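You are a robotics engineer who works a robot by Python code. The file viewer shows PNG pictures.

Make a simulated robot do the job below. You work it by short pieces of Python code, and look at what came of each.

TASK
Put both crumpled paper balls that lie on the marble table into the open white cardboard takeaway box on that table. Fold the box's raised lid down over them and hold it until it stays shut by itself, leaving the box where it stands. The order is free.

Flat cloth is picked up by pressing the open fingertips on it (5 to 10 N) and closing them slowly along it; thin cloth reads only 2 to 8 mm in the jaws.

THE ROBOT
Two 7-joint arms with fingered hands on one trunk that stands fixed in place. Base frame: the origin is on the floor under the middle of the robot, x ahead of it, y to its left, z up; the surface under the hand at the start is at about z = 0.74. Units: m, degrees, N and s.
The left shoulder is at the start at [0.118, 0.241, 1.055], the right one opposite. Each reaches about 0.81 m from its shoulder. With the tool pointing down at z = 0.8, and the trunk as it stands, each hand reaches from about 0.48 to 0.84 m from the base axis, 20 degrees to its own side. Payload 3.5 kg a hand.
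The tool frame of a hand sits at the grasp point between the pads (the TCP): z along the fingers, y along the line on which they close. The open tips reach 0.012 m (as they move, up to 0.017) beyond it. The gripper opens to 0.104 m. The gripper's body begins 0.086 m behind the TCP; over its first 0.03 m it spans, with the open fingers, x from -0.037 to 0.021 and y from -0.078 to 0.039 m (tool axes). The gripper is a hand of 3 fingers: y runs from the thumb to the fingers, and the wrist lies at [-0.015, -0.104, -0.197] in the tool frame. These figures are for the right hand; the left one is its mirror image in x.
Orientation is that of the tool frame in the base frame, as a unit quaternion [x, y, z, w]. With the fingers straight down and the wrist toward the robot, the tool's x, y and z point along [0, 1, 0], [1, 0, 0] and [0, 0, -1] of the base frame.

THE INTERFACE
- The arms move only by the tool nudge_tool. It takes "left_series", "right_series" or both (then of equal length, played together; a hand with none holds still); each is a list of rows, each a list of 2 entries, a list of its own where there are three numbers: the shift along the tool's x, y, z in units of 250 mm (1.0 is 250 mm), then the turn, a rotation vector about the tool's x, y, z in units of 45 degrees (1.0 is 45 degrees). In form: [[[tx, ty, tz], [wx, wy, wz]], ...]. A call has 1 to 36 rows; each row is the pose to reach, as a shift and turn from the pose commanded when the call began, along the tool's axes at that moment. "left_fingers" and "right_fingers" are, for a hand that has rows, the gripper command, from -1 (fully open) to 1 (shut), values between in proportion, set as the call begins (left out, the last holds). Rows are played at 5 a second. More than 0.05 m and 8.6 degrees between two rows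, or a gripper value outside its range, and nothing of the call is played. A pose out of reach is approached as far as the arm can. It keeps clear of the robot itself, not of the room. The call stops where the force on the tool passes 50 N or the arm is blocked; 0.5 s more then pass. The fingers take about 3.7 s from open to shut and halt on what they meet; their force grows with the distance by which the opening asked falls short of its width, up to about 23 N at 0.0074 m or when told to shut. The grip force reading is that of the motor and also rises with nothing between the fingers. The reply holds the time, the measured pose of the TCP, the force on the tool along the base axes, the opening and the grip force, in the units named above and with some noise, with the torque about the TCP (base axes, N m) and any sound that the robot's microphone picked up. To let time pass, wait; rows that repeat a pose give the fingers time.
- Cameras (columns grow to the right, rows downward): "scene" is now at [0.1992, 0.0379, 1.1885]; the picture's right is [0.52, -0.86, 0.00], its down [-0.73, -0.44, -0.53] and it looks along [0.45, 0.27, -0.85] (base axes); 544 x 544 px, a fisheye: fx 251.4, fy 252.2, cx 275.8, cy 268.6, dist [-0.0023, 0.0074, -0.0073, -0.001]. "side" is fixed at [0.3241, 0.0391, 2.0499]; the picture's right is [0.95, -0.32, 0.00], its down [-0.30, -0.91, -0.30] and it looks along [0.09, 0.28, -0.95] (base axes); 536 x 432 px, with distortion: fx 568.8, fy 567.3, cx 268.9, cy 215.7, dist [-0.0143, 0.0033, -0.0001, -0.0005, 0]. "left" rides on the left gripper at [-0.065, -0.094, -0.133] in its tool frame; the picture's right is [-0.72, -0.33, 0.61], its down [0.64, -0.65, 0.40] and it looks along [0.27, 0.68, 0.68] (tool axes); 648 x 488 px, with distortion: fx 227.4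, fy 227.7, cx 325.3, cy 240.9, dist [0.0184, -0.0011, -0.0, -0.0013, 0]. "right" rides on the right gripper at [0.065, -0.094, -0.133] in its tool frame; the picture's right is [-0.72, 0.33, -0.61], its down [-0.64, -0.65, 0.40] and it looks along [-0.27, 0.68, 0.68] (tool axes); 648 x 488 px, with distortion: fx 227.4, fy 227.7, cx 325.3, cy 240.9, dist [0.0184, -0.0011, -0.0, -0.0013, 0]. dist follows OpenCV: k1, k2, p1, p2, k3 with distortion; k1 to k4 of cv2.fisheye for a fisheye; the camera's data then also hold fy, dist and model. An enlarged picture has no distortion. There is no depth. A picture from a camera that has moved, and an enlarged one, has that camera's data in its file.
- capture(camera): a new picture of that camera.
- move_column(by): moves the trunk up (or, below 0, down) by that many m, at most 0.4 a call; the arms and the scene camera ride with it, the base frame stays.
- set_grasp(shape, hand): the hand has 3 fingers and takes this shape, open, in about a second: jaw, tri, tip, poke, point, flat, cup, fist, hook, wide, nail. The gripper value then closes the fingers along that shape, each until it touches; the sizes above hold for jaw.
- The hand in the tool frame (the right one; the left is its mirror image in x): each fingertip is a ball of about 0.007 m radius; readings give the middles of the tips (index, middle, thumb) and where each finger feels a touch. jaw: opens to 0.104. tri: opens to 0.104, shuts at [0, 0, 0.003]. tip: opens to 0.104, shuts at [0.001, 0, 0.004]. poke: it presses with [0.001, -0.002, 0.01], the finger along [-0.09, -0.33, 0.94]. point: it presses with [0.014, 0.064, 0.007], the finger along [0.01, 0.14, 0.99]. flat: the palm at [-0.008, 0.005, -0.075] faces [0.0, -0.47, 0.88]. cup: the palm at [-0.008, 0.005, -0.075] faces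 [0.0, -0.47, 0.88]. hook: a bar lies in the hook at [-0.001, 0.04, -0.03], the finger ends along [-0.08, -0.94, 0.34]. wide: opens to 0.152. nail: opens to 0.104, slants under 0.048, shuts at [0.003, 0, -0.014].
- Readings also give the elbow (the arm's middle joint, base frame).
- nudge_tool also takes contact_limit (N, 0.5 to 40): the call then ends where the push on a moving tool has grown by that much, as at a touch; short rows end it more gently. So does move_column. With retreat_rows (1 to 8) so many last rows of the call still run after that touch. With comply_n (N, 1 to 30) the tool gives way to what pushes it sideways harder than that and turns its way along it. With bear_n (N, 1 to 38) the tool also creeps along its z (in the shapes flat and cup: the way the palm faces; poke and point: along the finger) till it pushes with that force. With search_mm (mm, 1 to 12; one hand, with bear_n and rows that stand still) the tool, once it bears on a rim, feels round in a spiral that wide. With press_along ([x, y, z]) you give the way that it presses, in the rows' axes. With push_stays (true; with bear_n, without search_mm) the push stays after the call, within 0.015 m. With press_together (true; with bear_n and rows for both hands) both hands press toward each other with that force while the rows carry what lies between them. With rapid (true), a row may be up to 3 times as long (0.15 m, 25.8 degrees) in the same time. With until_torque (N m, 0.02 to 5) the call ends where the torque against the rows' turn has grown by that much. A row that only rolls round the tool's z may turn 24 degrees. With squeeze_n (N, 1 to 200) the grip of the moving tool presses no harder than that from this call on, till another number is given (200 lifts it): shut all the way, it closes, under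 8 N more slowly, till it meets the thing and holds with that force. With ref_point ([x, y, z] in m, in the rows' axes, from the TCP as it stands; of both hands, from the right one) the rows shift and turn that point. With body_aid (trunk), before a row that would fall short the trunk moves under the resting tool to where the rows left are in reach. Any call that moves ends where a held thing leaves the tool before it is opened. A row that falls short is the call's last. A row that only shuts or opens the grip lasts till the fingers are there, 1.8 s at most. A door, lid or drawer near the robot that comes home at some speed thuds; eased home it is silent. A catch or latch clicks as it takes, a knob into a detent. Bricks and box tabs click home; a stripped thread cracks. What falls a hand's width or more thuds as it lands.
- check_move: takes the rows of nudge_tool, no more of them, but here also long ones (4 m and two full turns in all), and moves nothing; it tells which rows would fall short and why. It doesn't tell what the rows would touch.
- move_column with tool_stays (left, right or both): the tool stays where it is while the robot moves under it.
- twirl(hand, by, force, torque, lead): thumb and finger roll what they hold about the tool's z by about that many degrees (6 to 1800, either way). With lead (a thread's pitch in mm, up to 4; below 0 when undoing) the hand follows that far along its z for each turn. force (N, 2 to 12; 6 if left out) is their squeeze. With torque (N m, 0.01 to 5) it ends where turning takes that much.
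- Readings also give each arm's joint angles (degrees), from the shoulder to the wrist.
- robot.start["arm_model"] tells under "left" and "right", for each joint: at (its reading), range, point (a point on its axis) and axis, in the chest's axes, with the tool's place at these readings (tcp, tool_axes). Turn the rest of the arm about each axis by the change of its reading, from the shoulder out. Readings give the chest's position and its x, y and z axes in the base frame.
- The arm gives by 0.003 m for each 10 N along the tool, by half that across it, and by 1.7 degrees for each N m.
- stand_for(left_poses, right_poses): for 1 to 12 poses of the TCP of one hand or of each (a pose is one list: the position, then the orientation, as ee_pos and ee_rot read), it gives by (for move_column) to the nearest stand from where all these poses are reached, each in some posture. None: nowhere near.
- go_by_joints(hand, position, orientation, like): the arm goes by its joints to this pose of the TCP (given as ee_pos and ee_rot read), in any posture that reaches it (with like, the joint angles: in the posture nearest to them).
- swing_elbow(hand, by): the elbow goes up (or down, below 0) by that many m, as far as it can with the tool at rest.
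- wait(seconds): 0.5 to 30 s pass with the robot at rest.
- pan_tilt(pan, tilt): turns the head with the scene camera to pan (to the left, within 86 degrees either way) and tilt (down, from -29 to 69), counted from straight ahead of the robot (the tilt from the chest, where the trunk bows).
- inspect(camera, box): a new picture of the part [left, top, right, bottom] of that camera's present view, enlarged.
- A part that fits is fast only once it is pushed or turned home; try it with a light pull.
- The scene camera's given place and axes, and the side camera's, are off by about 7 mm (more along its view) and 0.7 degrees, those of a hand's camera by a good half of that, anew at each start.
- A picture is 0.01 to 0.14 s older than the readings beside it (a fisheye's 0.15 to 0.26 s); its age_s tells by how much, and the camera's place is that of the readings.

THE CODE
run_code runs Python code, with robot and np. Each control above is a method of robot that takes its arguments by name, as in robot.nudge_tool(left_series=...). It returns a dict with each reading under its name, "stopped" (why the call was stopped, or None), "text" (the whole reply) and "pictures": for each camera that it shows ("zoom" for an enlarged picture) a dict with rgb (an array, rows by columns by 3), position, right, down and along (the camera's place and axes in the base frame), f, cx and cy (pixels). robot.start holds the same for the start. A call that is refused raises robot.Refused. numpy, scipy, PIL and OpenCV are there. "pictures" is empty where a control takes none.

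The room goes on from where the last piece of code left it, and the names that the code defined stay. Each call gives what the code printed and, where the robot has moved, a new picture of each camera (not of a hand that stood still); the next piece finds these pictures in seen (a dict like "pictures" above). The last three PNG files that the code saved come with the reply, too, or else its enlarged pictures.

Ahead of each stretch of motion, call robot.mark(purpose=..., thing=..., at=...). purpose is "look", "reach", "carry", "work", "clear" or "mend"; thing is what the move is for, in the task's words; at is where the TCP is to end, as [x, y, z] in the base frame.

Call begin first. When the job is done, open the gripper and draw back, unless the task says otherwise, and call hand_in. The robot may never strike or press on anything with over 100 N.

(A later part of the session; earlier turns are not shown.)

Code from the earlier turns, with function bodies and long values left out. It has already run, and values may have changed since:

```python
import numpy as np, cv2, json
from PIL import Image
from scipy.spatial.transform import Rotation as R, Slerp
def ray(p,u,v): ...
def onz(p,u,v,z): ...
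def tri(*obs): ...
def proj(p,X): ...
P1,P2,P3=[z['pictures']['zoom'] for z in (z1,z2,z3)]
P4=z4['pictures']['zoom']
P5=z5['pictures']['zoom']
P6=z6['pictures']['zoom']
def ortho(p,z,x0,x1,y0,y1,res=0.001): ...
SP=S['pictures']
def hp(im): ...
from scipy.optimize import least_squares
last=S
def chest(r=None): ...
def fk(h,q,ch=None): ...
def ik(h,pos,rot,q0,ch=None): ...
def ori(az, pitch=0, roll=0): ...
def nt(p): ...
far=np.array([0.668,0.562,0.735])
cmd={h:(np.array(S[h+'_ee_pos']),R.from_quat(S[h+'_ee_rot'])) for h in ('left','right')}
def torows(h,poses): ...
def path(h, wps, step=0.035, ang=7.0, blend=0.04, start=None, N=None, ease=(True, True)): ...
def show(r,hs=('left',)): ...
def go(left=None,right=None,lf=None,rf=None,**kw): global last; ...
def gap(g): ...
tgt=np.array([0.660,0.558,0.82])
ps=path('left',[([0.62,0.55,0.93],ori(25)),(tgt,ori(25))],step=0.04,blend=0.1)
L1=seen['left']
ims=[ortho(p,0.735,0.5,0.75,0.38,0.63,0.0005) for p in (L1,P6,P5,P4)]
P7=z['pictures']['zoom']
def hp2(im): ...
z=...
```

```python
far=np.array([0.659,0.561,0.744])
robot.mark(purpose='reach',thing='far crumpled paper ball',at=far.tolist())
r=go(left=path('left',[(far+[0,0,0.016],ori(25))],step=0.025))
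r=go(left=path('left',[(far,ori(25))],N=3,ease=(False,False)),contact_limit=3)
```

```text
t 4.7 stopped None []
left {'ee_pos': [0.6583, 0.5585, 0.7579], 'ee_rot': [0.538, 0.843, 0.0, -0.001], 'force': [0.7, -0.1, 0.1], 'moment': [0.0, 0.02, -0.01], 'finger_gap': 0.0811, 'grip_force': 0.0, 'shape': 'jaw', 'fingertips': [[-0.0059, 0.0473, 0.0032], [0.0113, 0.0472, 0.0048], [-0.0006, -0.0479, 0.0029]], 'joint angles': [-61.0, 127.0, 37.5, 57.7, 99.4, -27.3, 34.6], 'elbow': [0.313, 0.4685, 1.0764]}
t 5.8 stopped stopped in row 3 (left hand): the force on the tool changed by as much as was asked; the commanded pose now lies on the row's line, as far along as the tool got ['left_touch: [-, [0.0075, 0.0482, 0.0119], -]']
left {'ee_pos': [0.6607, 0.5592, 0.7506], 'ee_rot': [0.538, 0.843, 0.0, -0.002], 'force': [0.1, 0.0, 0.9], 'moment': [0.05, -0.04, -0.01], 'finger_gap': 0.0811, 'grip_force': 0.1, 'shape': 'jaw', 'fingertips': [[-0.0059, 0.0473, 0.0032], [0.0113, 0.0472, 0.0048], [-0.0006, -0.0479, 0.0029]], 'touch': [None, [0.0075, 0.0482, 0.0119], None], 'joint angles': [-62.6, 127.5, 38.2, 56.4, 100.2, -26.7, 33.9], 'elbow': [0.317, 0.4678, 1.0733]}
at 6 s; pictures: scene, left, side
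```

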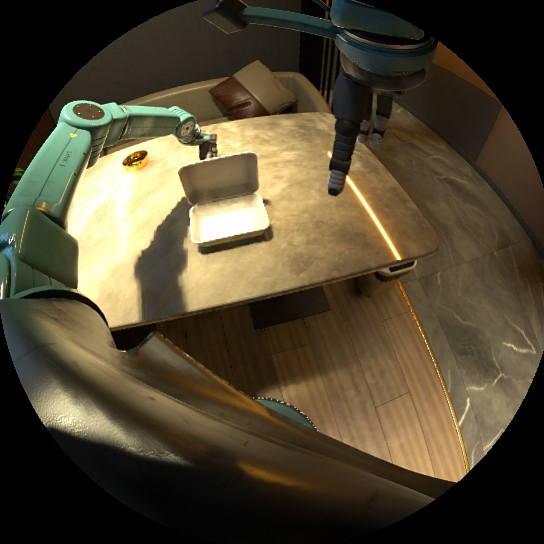

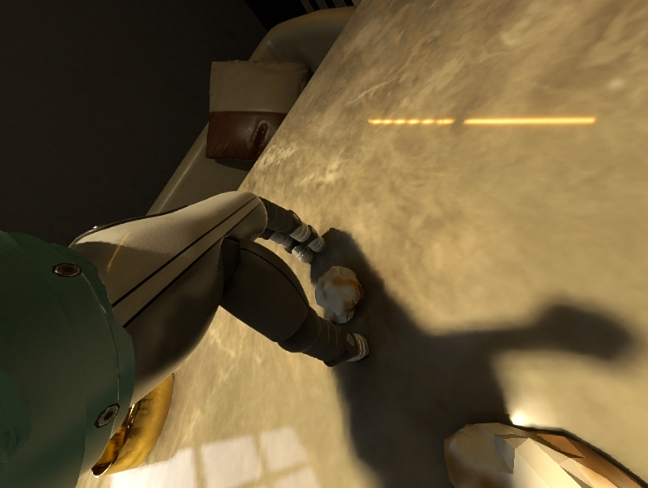

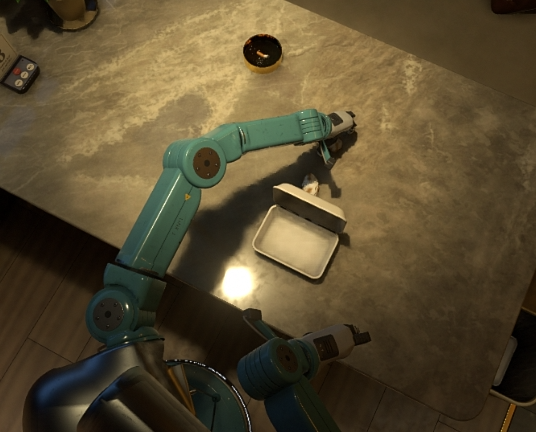

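```python
L2=seen['left'];ZT=0.7388
X,e=tri((L1,376,310),(L2,339,294));print(X,e,cmd['left'][1].inv().apply(X-cmd['left'][0]))
X,e=tri((L1,376,310),(L2,339,294),(P6,99,226));print(X,e,cmd['left'][1].inv().apply(X-cmd['left'][0]))
z=robot.inspect(camera='left',box=[270,215,400,375]);P8=z['pictures']['zoom']
im=(255*(P8['rgb']/255.)**0.6).astype(np.uint8).copy()
tips=np.array(last['left_ee_pos'])+R.from_quat(last['left_ee_rot']).apply(last['left_fingertips'])
for u,v in proj(P8,tips): cv2.circle(im,(int(u),int(v)),3,(255,0,0),-1)
Image.fromarray(im).save('z.png')
```

```text
[0.6577 0.5601 0.7413] [0.0005, 0.0005] [ 0.002  -0.0023  0.0093]
[0.6579 0.5605 0.7413] [0.0007, 0.0007, 0.0009] [ 0.0023 -0.002   0.0093]
at 6 s; pictures: z.png
```

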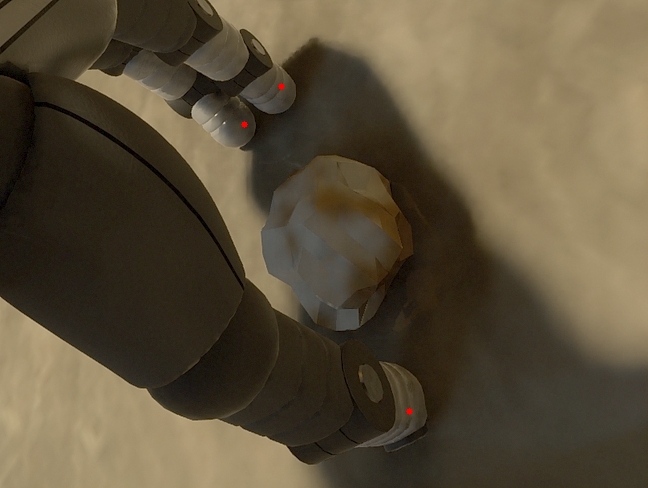

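```python
g=np.array([0.6595,0.5605,0.754])
robot.mark(purpose='reach',thing='far crumpled paper ball',at=g.tolist())
r=go(left=[(g,ori(25))]*8,lf=1,squeeze_n=8)
```

```text
t 7.9 stopped None ['left_touch: [[-0.0069, 0.0243, 0.0079], -, [-0.0027, -0.0209, 0.0057]]']
left {'ee_pos': [0.6575, 0.5619, 0.7559], 'ee_rot': [0.539, 0.842, -0.001, 0.002], 'force': [0.1, 0.1, 0.7], 'mean force': [0.09, -0.01, 0.06], 'moment': [0.01, 0.0, 0.01], 'finger_gap': 0.034, 'grip_force': 0.1, 'shape': 'jaw', 'fingertips': [[-0.0054, 0.0293, 0.0045], [0.0111, 0.0191, 0.0031], [0.0005, -0.026, 0.0029]], 'touch': [[-0.0069, 0.0243, 0.0079], None, [-0.0027, -0.0209, 0.0057]], 'joint angles': [-61.8, 126.6, 38.4, 57.0, 100.4, -26.9, 33.1], 'elbow': [0.3106, 0.4728, 1.0749]}
at 8 s; pictures: scene, left, side
```

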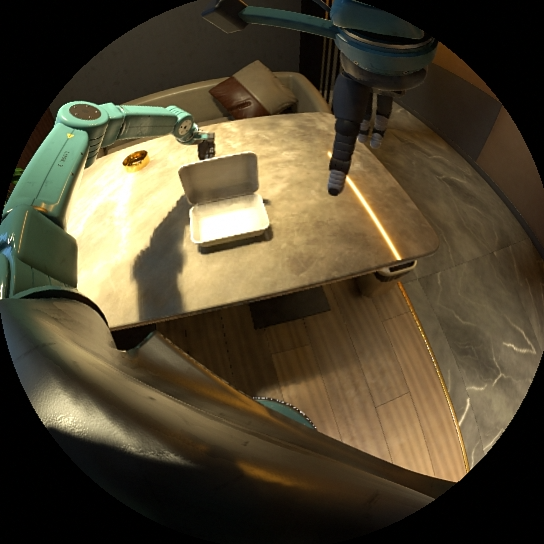

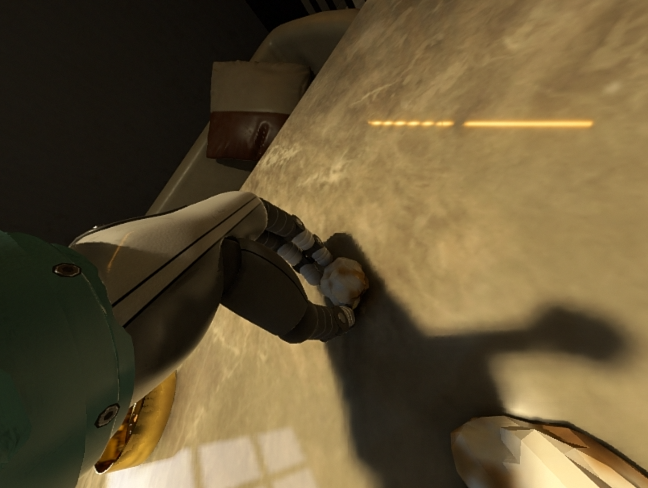

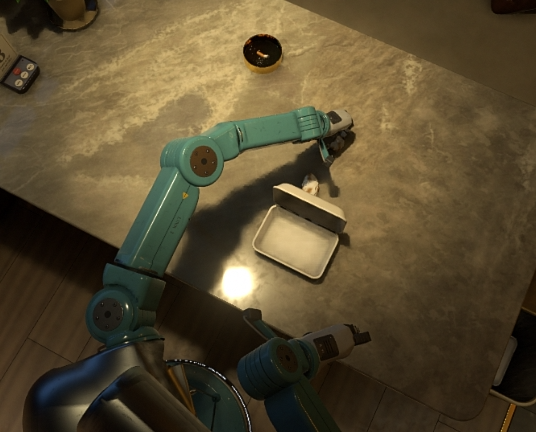

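```python
def gam(p,name='z.png',g=0.6):
    Image.fromarray((255*(p['rgb']/255.)**g).astype(np.uint8)).save(name)
z=robot.inspect(camera='left',box=[270,215,400,375]);gam(z['pictures']['zoom'],'z0.png')
r=robot.wait(seconds=0.6);last=r;show(r)
z=robot.inspect(camera='left',box=[270,215,400,375]);gam(z['pictures']['zoom'])
```

```text
t 8.5 stopped None []
left {'ee_pos': [0.6573, 0.5619, 0.7555], 'ee_rot': [0.539, 0.842, -0.001, 0.002], 'force': [0.1, 0.8, -0.5], 'mean force': [-0.12, 0.08, 0.34], 'moment': [-0.02, 0.0, 0.01], 'finger_gap': 0.0299, 'grip_force': 0.1, 'shape': 'jaw', 'fingertips': [[-0.0063, 0.0288, 0.0027], [0.0106, 0.0088, 0.0043], [0.0, -0.0276, 0.0023]], 'joint angles': [-61.9, 126.6, 38.4, 57.0, 100.4, -26.9, 33.1], 'elbow': [0.3125, 0.4694, 1.0747]}
at 8 s; pictures: scene, left, side, z0.png, z.png
```

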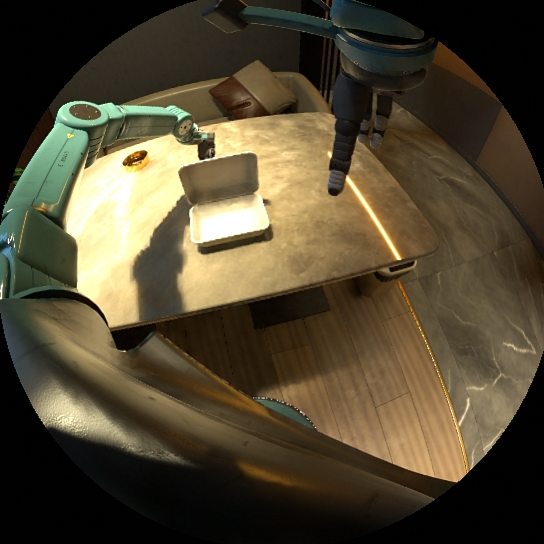

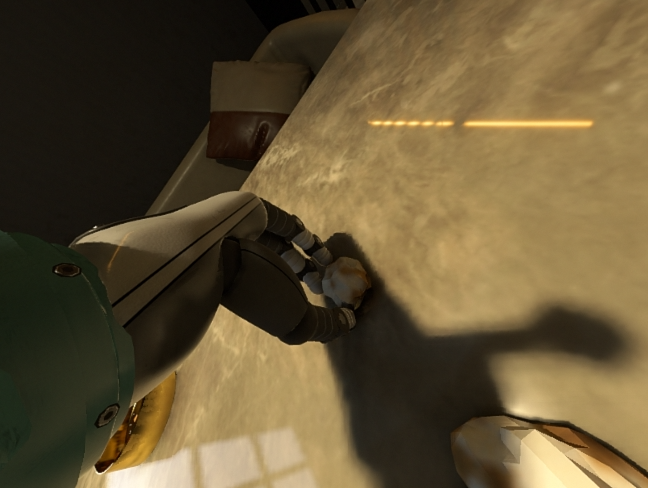

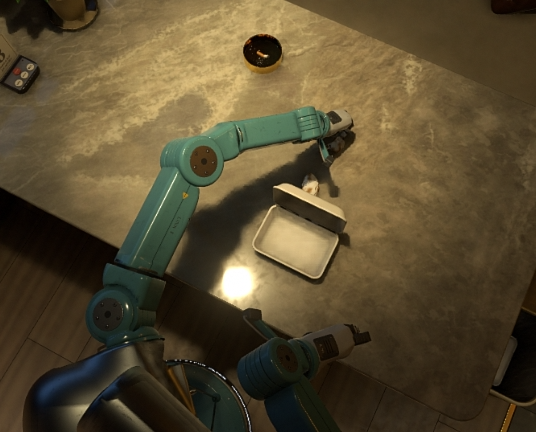

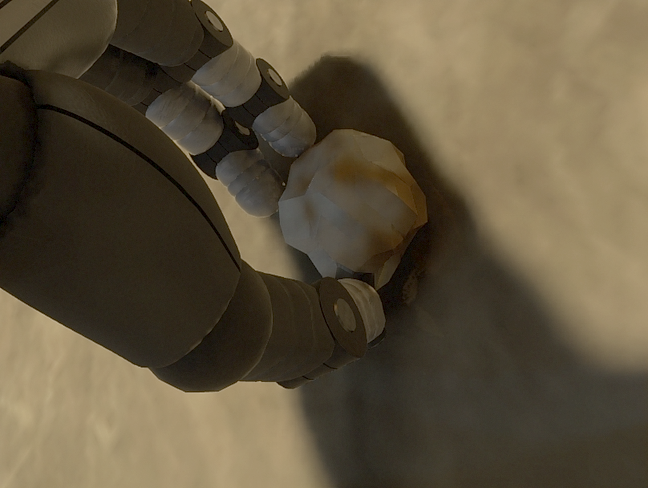

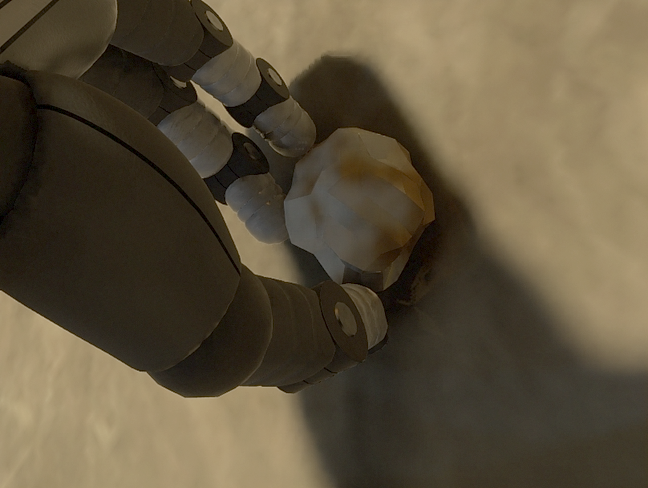

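```python
L3=seen['left'];P9=z['pictures']['zoom']
views={'L0':('left',SP['left']),'P2':('left',P2),'L1':('left',L1),'L2':('left',L2),'R0':('right',SP['right']),'P4':('right',P4),'S0':('side',SP['side']),'P1':('side',P1),'C0':('scene',SP['scene']),'P3':('scene',P3)}
REG=(0.3,1.0,0.0,0.85);res=0.001
O={k:ortho(p,ZT,*REG,res) for k,(c,p) in views.items()}
H={k:hp2(o) for k,o in O.items()}
def matches(a,b,hw=22,sr=22,th=0.8):
    out=[]
    for i in range(hw+sr,H[a].shape[0]-hw-sr,20):
        for j in range(hw+sr,H[a].shape[1]-hw-sr,20):
            oa=O[a][i-hw-8:i+hw+9,j-hw-8:j+hw+9].astype(float).mean(2)
            if oa.min()<0.6*np.median(oa)+1 or oa.max()>1.5*np.median(oa): continue
            m=cv2.matchTemplate(H[b][i-hw-sr:i+hw+sr+1,j-hw-sr:j+hw+sr+1],H[a][i-hw:i+hw+1,j-hw:j+hw+1],cv2.TM_CCOEFF_NORMED)
            k=np.unravel_index(m.argmax(),m.shape)
            if m.max()<th or min(k)==0 or max(k)==2*sr: continue
            di=k[0]-sr+0.5*(m[k[0]-1,k[1]]-m[k[0]+1,k[1]])/(m[k[0]-1,k[1]]-2*m[k]+m[k[0]+1,k[1]])
            dj=k[1]-sr+0.5*(m[k[0],k[1]-1]-m[k[0],k[1]+1])/(m[k[0],k[1]-1]-2*m[k]+m[k[0],k[1]+1])
            Xa=[REG[1]-i*res,REG[3]-j*res,ZT];Xb=[REG[1]-(i+di)*res,REG[3]-(j+dj)*res,ZT]
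            out.append((a,b,proj(views[a][1],Xa)[0],proj(views[b][1],Xb)[0]))
    return out
import itertools
MM=[]
for a,b in itertools.combinations(views,2):
    if np.allclose(views[a][1]['position'],views[b][1]['position'],atol=0.003): continue
    m=matches(a,b);MM+=m
    if m: print(a,b,len(m),end='; ')
cams=['left','right','side','scene']
def corr(p,x):
    A=np.stack([p['right'],p['down'],p['along']],1);B=A@R.from_rotvec(x[3:]).as_matrix()
    q=dict(p);q['position']=p['position']+A@x[:3];q['right'],q['down'],q['along']=B.T;return q
def local(k,uv):
    p=views[k][1];o,d=ray(p,*uv);return np.stack([p['right'],p['down'],p['along']])@d
def solve(MM,tipobs):
    da=np.array([local(m[0],m[2]) for m in MM]);db=np.array([local(m[1],m[3]) for m in MM])
    ka=np.array([m[0] for m in MM]);kb=np.array([m[1] for m in MM])
    def hit(x,ks,d):
        out=np.zeros((len(ks),2))
        for k,(c,p) in views.items():
            s=ks==k
            if s.any():
                q=corr(p,x[cams.index(c)]);D=d[s]@np.stack([q['right'],q['down'],q['along']]);o=q['position']
                out[s]=(o+D*((ZT-o[2])/D[:,2:3]))[:,:2]
        return out
    sig=np.array([[.004,.004,.007,.007,.007,.007]]*2+[[.007,.007,.012,.012,.012,.012]]*2)
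    def f(x):
        x=x.reshape(4,6)
        e=[(proj(corr(p,x[cams.index(c)]),X)[0]-uv)/4 for c,p,X,uv in tipobs]
        return np.r_[(hit(x,ka,da)-hit(x,kb,db)).ravel()/0.004,np.ravel(e),(x/sig).ravel()]
    s=least_squares(f,np.zeros(24),loss='soft_l1',x_scale=0.01)
    e=np.linalg.norm(s.fun[:2*len(MM)].reshape(-1,2),axis=1)*4
    print('\nmedian mm',np.median(e),'90%',np.percentile(e,90),'tips',s.fun[2*len(MM):-24]*4)
    return dict(zip(cams,s.x.reshape(4,6)))
tipobs=[('left',P8,tips[0],np.array([273,91])),('left',P8,tips[1],np.array([233,126]))]
CX=solve(MM,tipobs)
for c in cams: print(c,CX[c][:3]*1000,np.degrees(CX[c][3:]))
cl=lambda p:corr(p,CX['left']);cr=lambda p:corr(p,CX['right']);cs=lambda p:corr(p,CX['side']);cc=lambda p:corr(p,CX['scene'])
print('far',tri((cl(L1),376,310),(cl(L2),339,294),(cl(P6),99,226),(cr(P4),143,78),(cs(P5),330,91)))
pm=np.array(last['left_ee_pos']);rm=R.from_quat(last['left_ee_rot'])
for zz in (0.748,0.752,0.756): X=onz(cl(P9),359,209,zz);print(X,rm.inv().apply(X-pm))
```

```text
L0 L1 101; L0 L2 59; L0 R0 284; L0 P4 192; L0 S0 454; L0 P1 125; L0 C0 262; L0 P3 86; P2 L1 73; P2 L2 34; P2 R0 79; P2 P4 77; P2 S0 119; P2 P1 72; P2 C0 29; P2 P3 24; L1 L2 81; L1 R0 98; L1 P4 82; L1 S0 123; L1 P1 33; L1 C0 48; L1 P3 44; L2 R0 89; L2 P4 66; L2 S0 110; L2 P1 15; L2 C0 44; L2 P3 71; R0 S0 395; R0 P1 67; R0 C0 322; R0 P3 120; P4 S0 300; P4 P1 62; P4 C0 187; P4 P3 91; S0 C0 306; S0 P3 238; P1 C0 51; P1 P3 27; 
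median mm 0.8480818864841853 90% 2.0628382190567462 tips [ 4.8338 -3.6115  8.3166 -0.69  ]
left [ 0.7117  0.6098 -3.7697] [ 0.2828  0.1286 -0.0967]
right [-6.216   0.3795 -2.4297] [ 0.3008  0.2522 -0.3969]
side [-1.3078 -9.6284  6.1881] [-0.4741 -0.2258 -0.418 ]
scene [-2.7326  1.1919  1.8537] [ 0.0211 -0.173   0.4953]
far (array([0.6555, 0.5555, 0.7473]), [0.0006, 0.0012, 0.0012, 0.0019, 0.0008])
[0.6608 0.5504 0.748 ] [-0.0118 -0.0016  0.0076]
[0.659 0.548 0.752] [-0.0134 -0.0043  0.0036]
[0.6573 0.5455 0.756 ] [-0.0149 -0.0069 -0.0004]
at 8 s; pictures: none, as the robot has not moved
```

```python
cmd['left']=(np.array([0.6578,0.5623,0.7545]),ori(25))
def go(left=None,right=None,lf=None,rf=None,**kw):
    global last
    a=dict(kw)
    if left: a['left_series']=torows('left',left)
    if right: a['right_series']=torows('right',right)
    if lf is not None: a['left_fingers']=lf
    if rf is not None: a['right_fingers']=rf
    r=robot.nudge_tool(**a);last=r;hs=[]
    for h,ps in (('left',left),('right',right)):
        if ps:
            hs.append(h);m=(np.array(r[h+'_ee_pos']),R.from_quat(r[h+'_ee_rot']))
            if 'bear_n' in kw or 'comply_n' in kw: cmd[h]=m
            elif r['stopped']:
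                W=[cmd[h]]+list(ps)
                C=[(p*(1-s)+q*s,ra*R.from_rotvec((ra.inv()*rb).as_rotvec()*s)) for (p,ra),(q,rb) in zip(W[:-1],W[1:]) for s in np.linspace(0,1,30)]
                cmd[h]=min(C,key=lambda c:np.linalg.norm(c[0]-m[0]))
            elif np.linalg.norm(m[0]-ps[-1][0])>0.006: cmd[h]=m;print('SHORT')
            else: cmd[h]=ps[-1]
    show(r,hs);return r
g=np.array([0.6615,0.5490,0.753])
robot.mark(purpose='mend',thing='far crumpled paper ball',at=g.tolist())
p0=cmd['left'][0]
r=go(left=[(p0+(g-p0)*s,ori(25)) for s in (0,0,0,0,0,0.1,0.4,0.8,1)],lf=gap(0.072))
z=robot.inspect(camera='left',box=[270,215,400,375]);P9=z['pictures']['zoom'];gam(P9)
```

```text
t 11.4 stopped None []
left {'ee_pos': [0.6617, 0.5492, 0.7554], 'ee_rot': [0.539, 0.842, -0.001, 0.002], 'force': [0.2, 0.3, 0.0], 'moment': [0.0, -0.03, -0.01], 'finger_gap': 0.0734, 'grip_force': 0.0, 'shape': 'jaw', 'fingertips': [[-0.0063, 0.0438, 0.0039], [0.0096, 0.0437, 0.0038], [-0.0004, -0.0436, 0.0036]], 'joint angles': [-60.8, 127.8, 36.5, 59.0, 97.8, -26.4, 37.9], 'elbow': [0.316, 0.4667, 1.0787]}
at 11 s; pictures: scene, left, side, z.png
```

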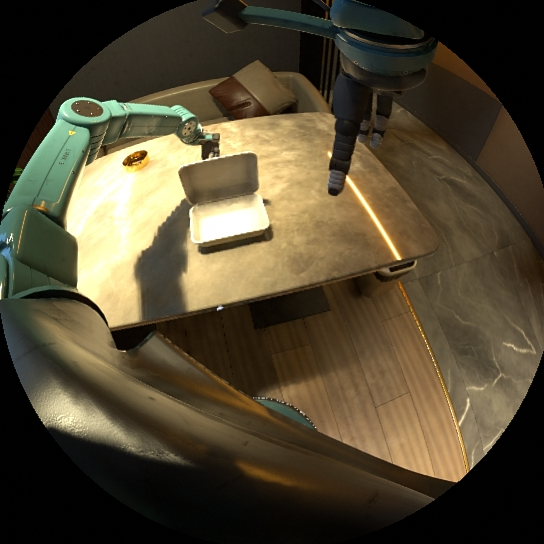

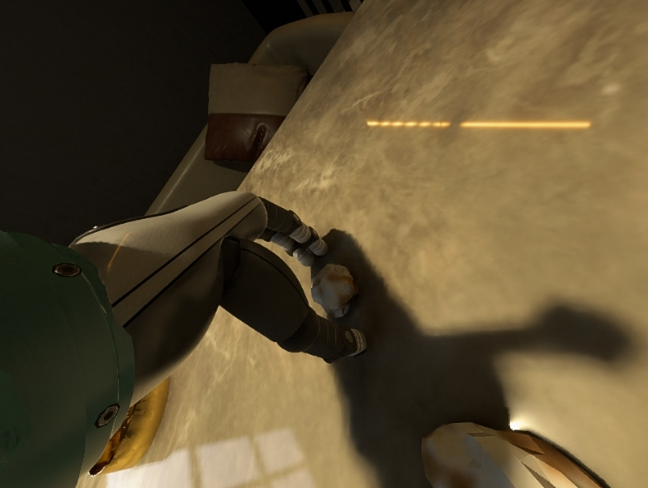

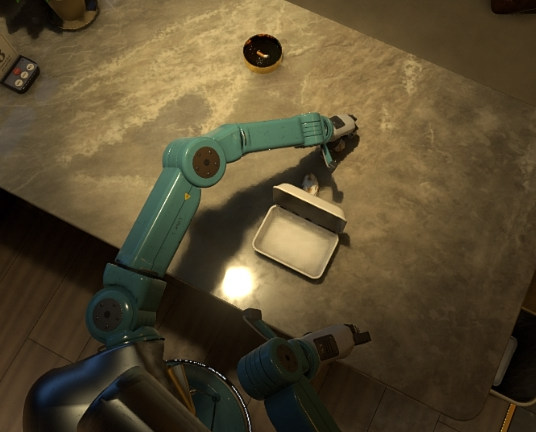

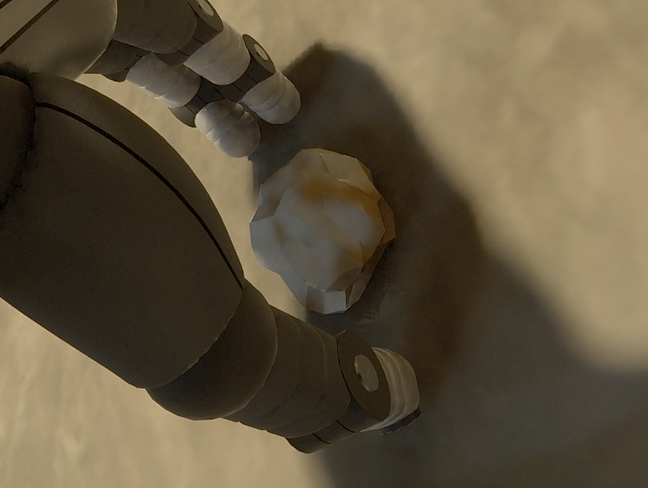

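```python
pm=np.array(last['left_ee_pos']);rm=R.from_quat(last['left_ee_rot'])
X=onz(cl(P9),322,229,0.75);print(X,rm.inv().apply(X-pm))
g=cmd['left'][0]+[0,0,-0.002]
robot.mark(purpose='reach',thing='far crumpled paper ball',at=g.tolist())
r=go(left=[(g,ori(25))]*9,lf=1,squeeze_n=8)
z=robot.inspect(camera='left',box=[270,215,400,375]);P9=z['pictures']['zoom'];gam(P9)
```

```text
[0.6595 0.5467 0.75  ] [-0.0013 -0.003   0.0054]
t 13.7 stopped None ['left_touch: [[-0.0045, 0.0153, 0.004], [0.0091, 0.018, -0.0012], [0.0006, -0.0206, 0.0033]]']
left {'ee_pos': [0.662, 0.5482, 0.7519], 'ee_rot': [0.539, 0.842, -0.001, 0.002], 'force': [-0.1, -0.2, 0.3], 'mean force': [0.26, -0.12, 0.38], 'moment': [0.0, 0.0, -0.01], 'finger_gap': 0.0356, 'grip_force': 5.7, 'shape': 'jaw', 'fingertips': [[-0.0062, 0.0191, 0.0025], [0.0114, 0.0224, 0.0025], [0.0002, -0.0267, 0.0018]], 'touch': [[-0.0045, 0.0153, 0.004], [0.0091, 0.018, -0.0012], [0.0006, -0.0206, 0.0033]], 'joint angles': [-61.3, 127.9, 36.6, 58.8, 97.8, -26.0, 38.0], 'elbow': [0.3122, 0.4662, 1.0761]}
at 14 s; pictures: scene, left, side, z.png
```

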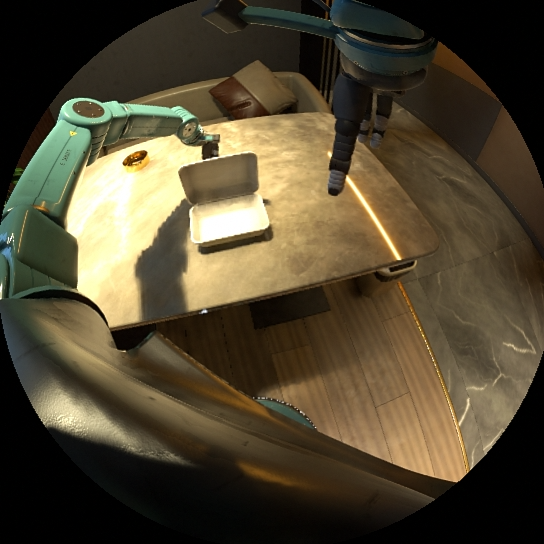

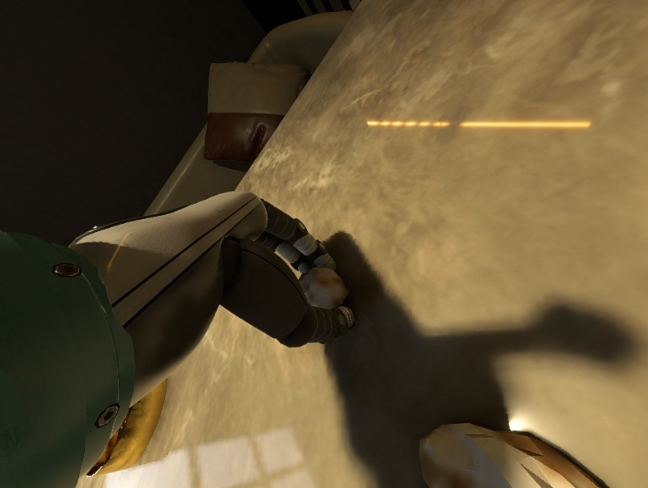

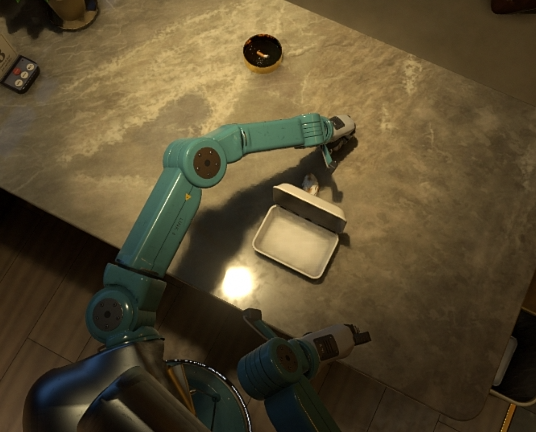

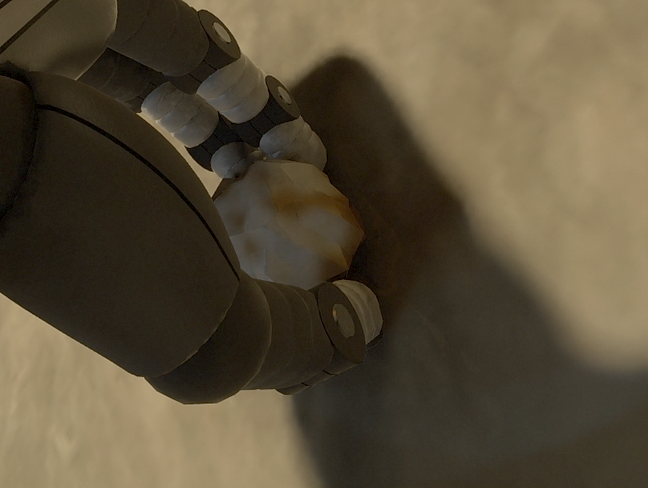

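```python
Q1,Q2,Q3,Q4=cs(P1),cl(P2),cc(P3),cr(P4)
def rr(L,W,r,m=60):
    pts=[]
    for cx,cy,a0 in ((L/2-r,W/2-r,0),(-L/2+r,W/2-r,90),(-L/2+r,-W/2+r,180),(L/2-r,-W/2+r,270)):
        a=np.radians(np.linspace(a0,a0+90,12));pts+=list(np.stack([cx+r*np.cos(a),cy+r*np.sin(a)],1))
    pts=np.array(pts+[pts[0]]);return pts
def boxmodel(x):
    cx,cy,zr,yaw,L,W,r,th,hg=x
    tt=np.array([np.cos(yaw),np.sin(yaw),0]);nn=np.array([-np.sin(yaw),np.cos(yaw),0]);c=np.array([cx,cy,zr])
    P=rr(L,W,r);rim=c+P[:,:1]*tt+P[:,1:]*nn
    h=c+nn*(W/2+hg);d=-nn*np.cos(th)+np.array([0,0,1])*np.sin(th)
    lid=h+P[:,:1]*tt+(P[:,1:]+W/2+hg)*d
    return rim,lid
def pd(poly,q):
    a=poly[:-1];b=poly[1:];s=np.clip(((q-a)*(b-a)).sum(1)/(((b-a)**2).sum(1)+1e-12),0,1)
    return np.linalg.norm(a+s[:,None]*(b-a)-q,axis=1).min()
obs=[(Q1,0,[(134,316),(140,330),(215,369),(297,404),(311,396),(333,350),(353,300),(158,268),(180,224)]),
 (Q2,0,[(561,155),(555,280),(548,385),(520,411),(430,404),(335,396),(319,375),(336,270),(354,172),(375,153),(450,145),(535,136)]),
 (Q3,0,[(171,350),(176,405),(181,450),(205,465),(330,441),(450,417),(465,398),(450,348),(434,299)]),
 (Q4,0,[(100,430),(310,428),(339,405),(336,355),(332,308)]),
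 (Q1,1,[(186,185),(187,200),(190,168),(280,210),(374,258),(367,277)]),
 (Q2,1,[(296,60),(322,103),(347,155),(272,358),(300,384),(242,315),(265,195)]),
 (Q3,1,[(110,184),(135,250),(162,310),(128,160),(260,140),(395,120),(419,145),(423,205),(427,265)]),
 (Q4,1,[(350,203),(342,243),(330,284),(150,127),(320,178)])]
def f(x):
    M=boxmodel(x);return np.array([pd(proj(p,M[k]),np.array(q,float)) for p,k,qs in obs for q in qs])
s=least_squares(f,[0.489,0.344,0.772,np.radians(-44),0.18,0.125,0.015,np.radians(90),0.001],x_scale=[.001]*3+[.01]+[.001]*3+[.01,.001],loss='soft_l1')
BX=s.x;print(BX,np.degrees(BX[[3,7]]),np.abs(s.fun).mean(),np.abs(s.fun).max())
ims=[]
for p in (Q1,Q2,Q3,Q4):
    im=p['rgb'].copy()
    for M in boxmodel(BX): cv2.polylines(im,[(proj(p,M)*8).astype(np.int32)],False,(0,255,0),1,cv2.LINE_AA,3)
    c=np.zeros((544,648,3),np.uint8);c[:im.shape[0],:im.shape[1]]=im;ims.append(c)
Image.fromarray(np.vstack([np.hstack(ims[:2]),np.hstack(ims[2:])])).save('o.png')
ims=[ortho(p,0.755,0.49,0.64,0.39,0.54,0.0003) for p in (cl(L1),cl(P6),cs(P5),cl(seen['left']))]
Image.fromarray(np.vstack([np.hstack(ims[:2]),np.hstack(ims[2:])])).save('o2.png')
```

```text
[ 0.482   0.3413  0.7742 -0.7823  0.1774  0.1205  0.0186  1.5572  0.0023] [-44.8201  89.2205] 0.9099800610670751 5.064779972151925
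at 14 s; pictures: o.png, o2.png
```

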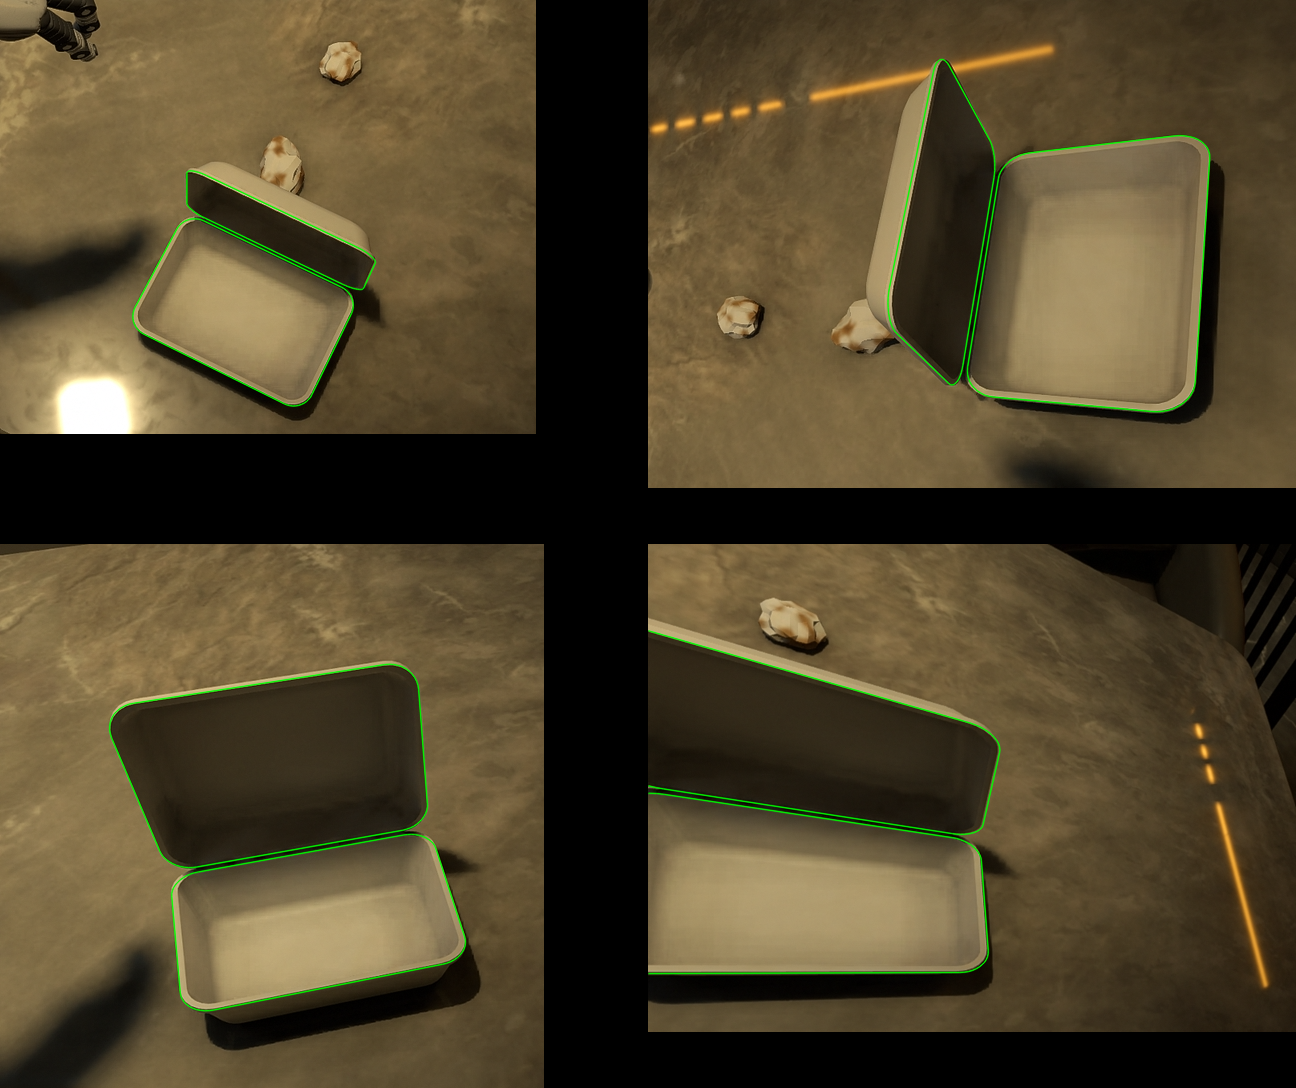

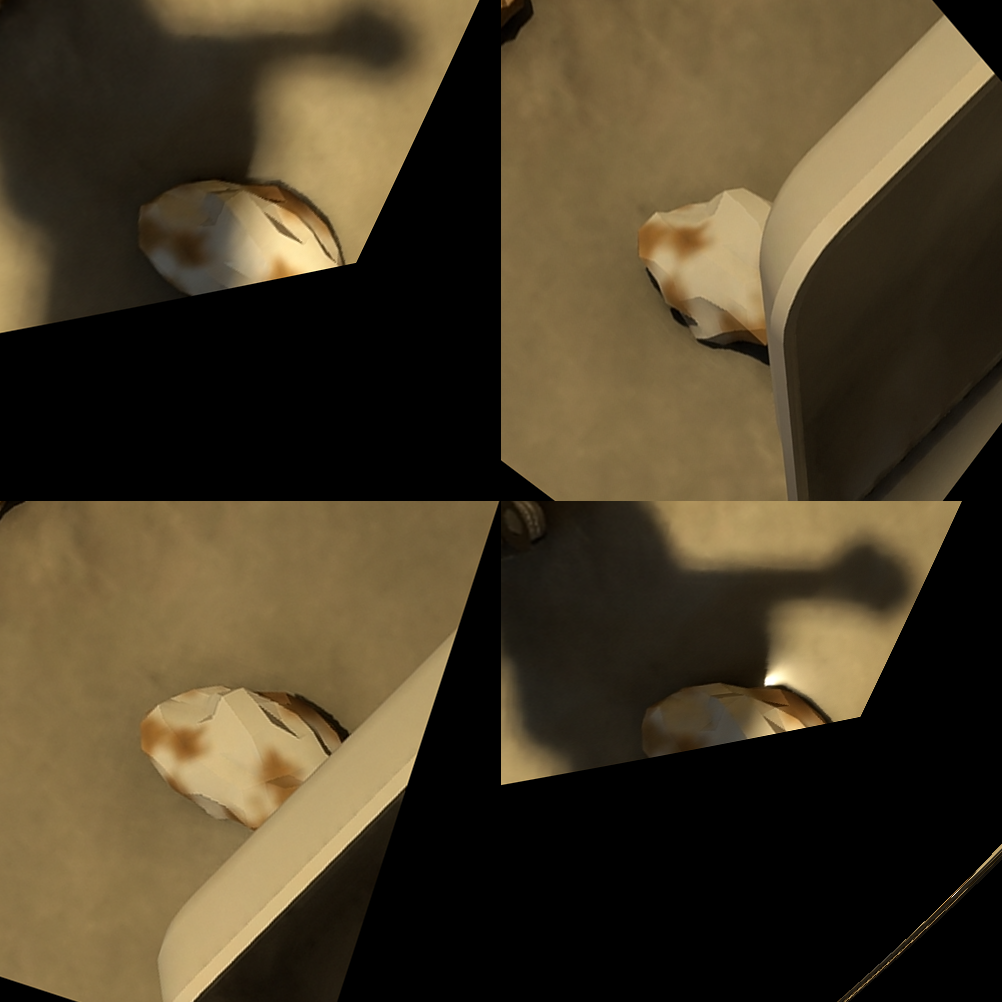

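```python
yaw=BX[3];t=np.array([np.cos(yaw),np.sin(yaw),0]);n=np.array([-np.sin(yaw),np.cos(yaw),0]);C0=np.array([BX[0],BX[1],0])
def B(u,v,z): return C0+u*n+v*t+np.array([0,0,z])
def toB(p): p=np.asarray(p)-C0;return np.stack([p@n,p@t,p[...,2]],-1)
def handpts(h,g=0.05):
    s=1 if h=='left' else -1;P=[]
    def seg(name,a,b,ra,rb):
        for k in np.linspace(0,1,6):
            p=np.array(a)*(1-k)+np.array(b)*k;P.append((name,p*[s,1,1],ra*(1-k)+rb*k))
    y=g/2+0.007
    seg('index',[-.006,y,.003],[-.012,y*.5+.035,-.04],.008,.011);seg('index',[-.012,y*.5+.035,-.04],[-.012,.035,-.085],.011,.013)
    seg('middle',[.011,y,.004],[.015,y*.5+.035,-.04],.008,.011);seg('middle',[.015,y*.5+.035,-.04],[.015,.035,-.085],.011,.013)
    seg('thumb',[0,-y,.002],[0,-y*.6-.025,-.04],.009,.013);seg('thumb',[0,-y*.6-.025,-.04],[0,-.04,-.1],.013,.022)
    seg('palm',[.008,.015,-.1],[.015,-.06,-.16],.03,.038);seg('wrist',[.015,-.06,-.16],[.015,-.104,-.197],.038,.052)
    seg('cam',[-.068,-.102,-.141],[-.068,-.102,-.141],.022,.022);seg('bracket',[-.068,-.102,-.145],[-.02,-.075,-.17],.012,.012)
    return P
def boxdist(p,lo,hi):
    d=np.maximum(np.array(lo)-p,p-np.array(hi));return np.linalg.norm(np.maximum(d,0))+min(d.max(),0)
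def clear(h,poses,g=0.05):
    best={}
    for i,(p,r) in enumerate(poses):
        for name,q,rad in handpts(h,g):
            d=boxdist(toB(p+r.apply(q)),[0.06,-0.089,0.774],[0.086,0.089,0.901])-rad
            if d<best.get(name,(9,))[0]: best[name]=(round(float(d),3),i)
    return best
p0=cmd['left'][0]
put1=B(-0.004,0.030,0.760)
ps=path('left',[(p0+[-0.005,-0.005,0.07],ori(25)),(B(0.14,-0.005,0.965),ori(0)),(B(-0.008,0.028,0.965),ori(-32)),(B(-0.004,0.030,0.80),ori(-40))],step=0.04,blend=0.08)
print(len(ps),clear('left',ps,0.04));print(robot.check_move(left_series=torows('left',ps))['text'])
print(toB(np.array([p for p,_ in ps])))
```

```text
18 {'index': (0.053, 9), 'middle': (0.033, 14), 'thumb': (0.045, 17), 'palm': (0.024, 17), 'wrist': (0.042, 17), 'cam': (0.046, 0), 'bracket': (0.056, 0)}
every row is in reach
left fingertips at the last pose, as now bent (base frame): [[0.512, 0.299, 0.799], [0.526, 0.31, 0.799], [0.48, 0.333, 0.799]]
[[ 0.273  -0.019   0.7589]
 [ 0.27   -0.019   0.7825]
 [ 0.2595 -0.0181  0.8193]
 [ 0.239  -0.016   0.8518]
 [ 0.2132 -0.0131  0.8819]
 [ 0.1869 -0.0102  0.9117]
 [ 0.1603 -0.0071  0.9401]
 [ 0.1318 -0.0026  0.9589]
 [ 0.1006  0.0038  0.9647]
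 [ 0.0684  0.011   0.965 ]
 [ 0.0362  0.0181  0.9648]
 [ 0.0088  0.0244  0.959 ]
 [-0.0048  0.0278  0.9365]
 [-0.0064  0.0288  0.8997]
 [-0.0055  0.0293  0.8598]
 [-0.0046  0.0297  0.8266]
 [-0.0042  0.0299  0.8066]
 [-0.004   0.03    0.8   ]]
at 14 s; pictures: scene, side
```

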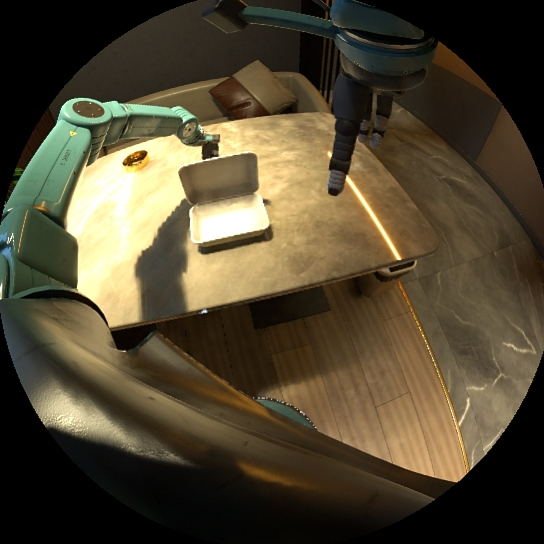

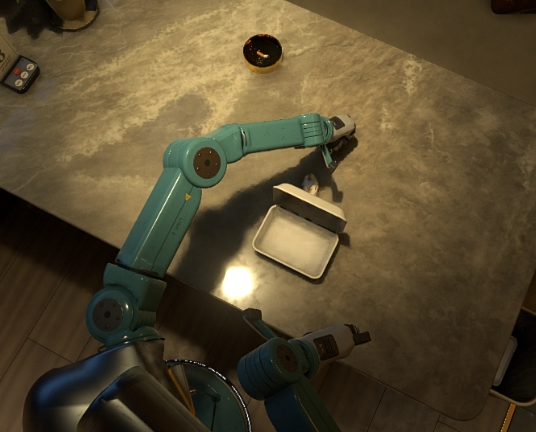

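```python
put1=B(-0.008,0.030,0.757)
robot.mark(purpose='carry',thing='far crumpled paper ball',at=put1.tolist())
ps=path('left',[(p0+[-0.005,-0.005,0.07],ori(25)),(B(0.14,-0.005,0.965),ori(0)),(B(-0.012,0.028,0.965),ori(-36)),(B(-0.008,0.030,0.795),ori(-42))],step=0.035,blend=0.08)
r=go(left=ps)
z=robot.inspect(camera='scene',box=[160,135,290,265])
```

```text
t 18.2 stopped None ['left_touch: [[-0.0041, 0.0116, 0.0042], [0.0098, 0.0126, -0.0003], [0.0001, -0.0185, 0.0046]]']
left {'ee_pos': [0.4992, 0.3135, 0.7955], 'ee_rot': [0.913, 0.408, 0.001, 0.001], 'force': [0.3, 0.3, 0.0], 'moment': [-0.01, 0.0, -0.01], 'finger_gap': 0.0249, 'grip_force': 4.9, 'shape': 'jaw', 'fingertips': [[-0.0068, 0.016, 0.0049], [0.011, 0.0184, 0.0033], [-0.0012, -0.0251, 0.0027]], 'touch': [[-0.0041, 0.0116, 0.0042], [0.0098, 0.0126, -0.0003], [0.0001, -0.0185, 0.0046]], 'joint angles': [-33.1, 106.3, 29.9, 116.7, 96.4, -30.3, -8.7], 'elbow': [0.2074, 0.5256, 1.1009]}
at 18 s; pictures: scene, left, side, 039_zoom.png
```

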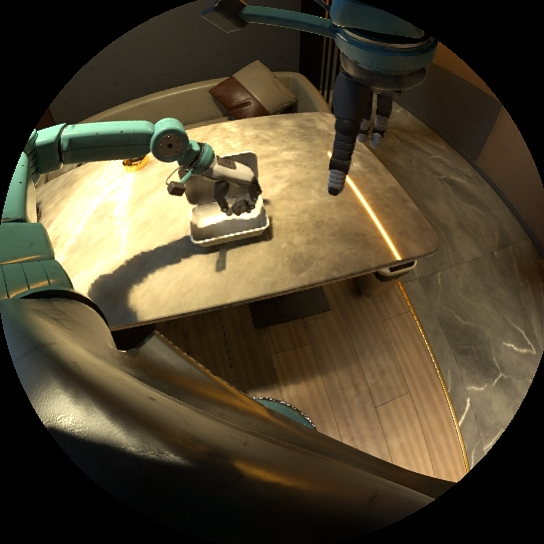

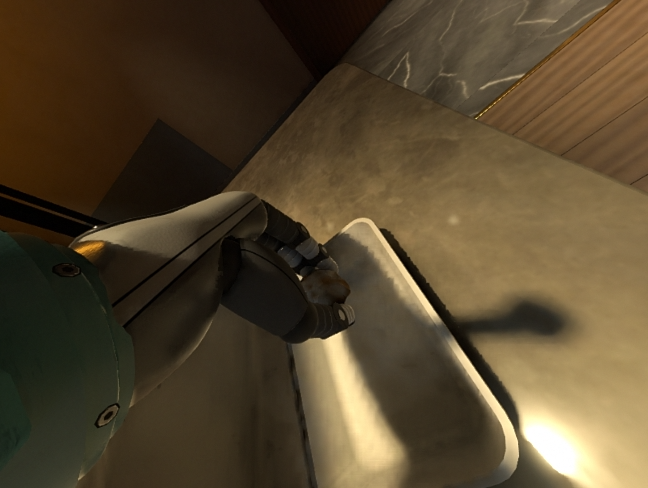

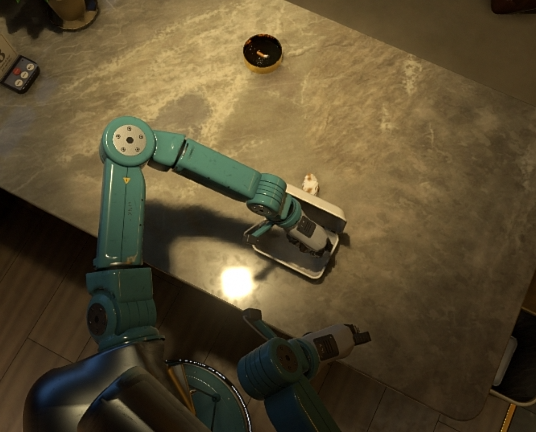

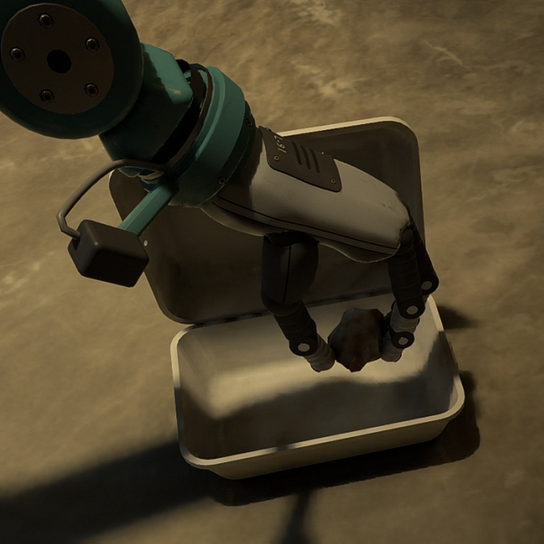

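```python
LB=seen['left']
r=go(left=path('left',[(put1,ori(-42))],step=0.015))
robot.mark(purpose='clear',thing='far crumpled paper ball',at=B(-0.012,0.02,0.95).tolist())
r=go(left=[cmd['left']]*4,lf=gap(0.054))
z=robot.inspect(camera='scene',box=[160,135,290,265])
z=robot.inspect(camera='left',box=[260,195,420,375])
```

```text
t 19.5 stopped None ['left_touch: [[-0.004, 0.0119, 0.0039], [0.0103, 0.0128, -0.0006], [-0.0007, -0.019, 0.0036]]']
left {'ee_pos': [0.4989, 0.3117, 0.7584], 'ee_rot': [0.913, 0.408, 0.001, 0.001], 'force': [-0.3, -0.1, -0.1], 'moment': [0.03, -0.01, -0.01], 'finger_gap': 0.0249, 'grip_force': 5.4, 'shape': 'jaw', 'fingertips': [[-0.0068, 0.016, 0.0049], [0.011, 0.0184, 0.0033], [-0.0012, -0.0251, 0.0027]], 'touch': [[-0.004, 0.0119, 0.0039], [0.0103, 0.0128, -0.0006], [-0.0007, -0.019, 0.0036]], 'joint angles': [-39.7, 109.3, 28.3, 114.8, 93.0, -22.4, -7.0], 'elbow': [0.2241, 0.521, 1.0992]}
t 21.5 stopped None []
left {'ee_pos': [0.499, 0.3118, 0.7587], 'ee_rot': [0.913, 0.408, 0.001, 0.001], 'force': [0.2, 0.4, 0.9], 'mean force': [0.11, -0.03, -0.02], 'moment': [-0.01, 0.06, 0.0], 'finger_gap': 0.0525, 'grip_force': 0.0, 'shape': 'jaw', 'fingertips': [[-0.0059, 0.0344, 0.0039], [0.0117, 0.0341, 0.004], [-0.001, -0.0349, 0.0029]], 'joint angles': [-39.6, 109.3, 28.3, 114.8, 92.9, -22.5, -7.0], 'elbow': [0.2241, 0.521, 1.0992]}
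at 22 s; pictures: scene, left, side, 043_zoom.png, 044_zoom.png
```

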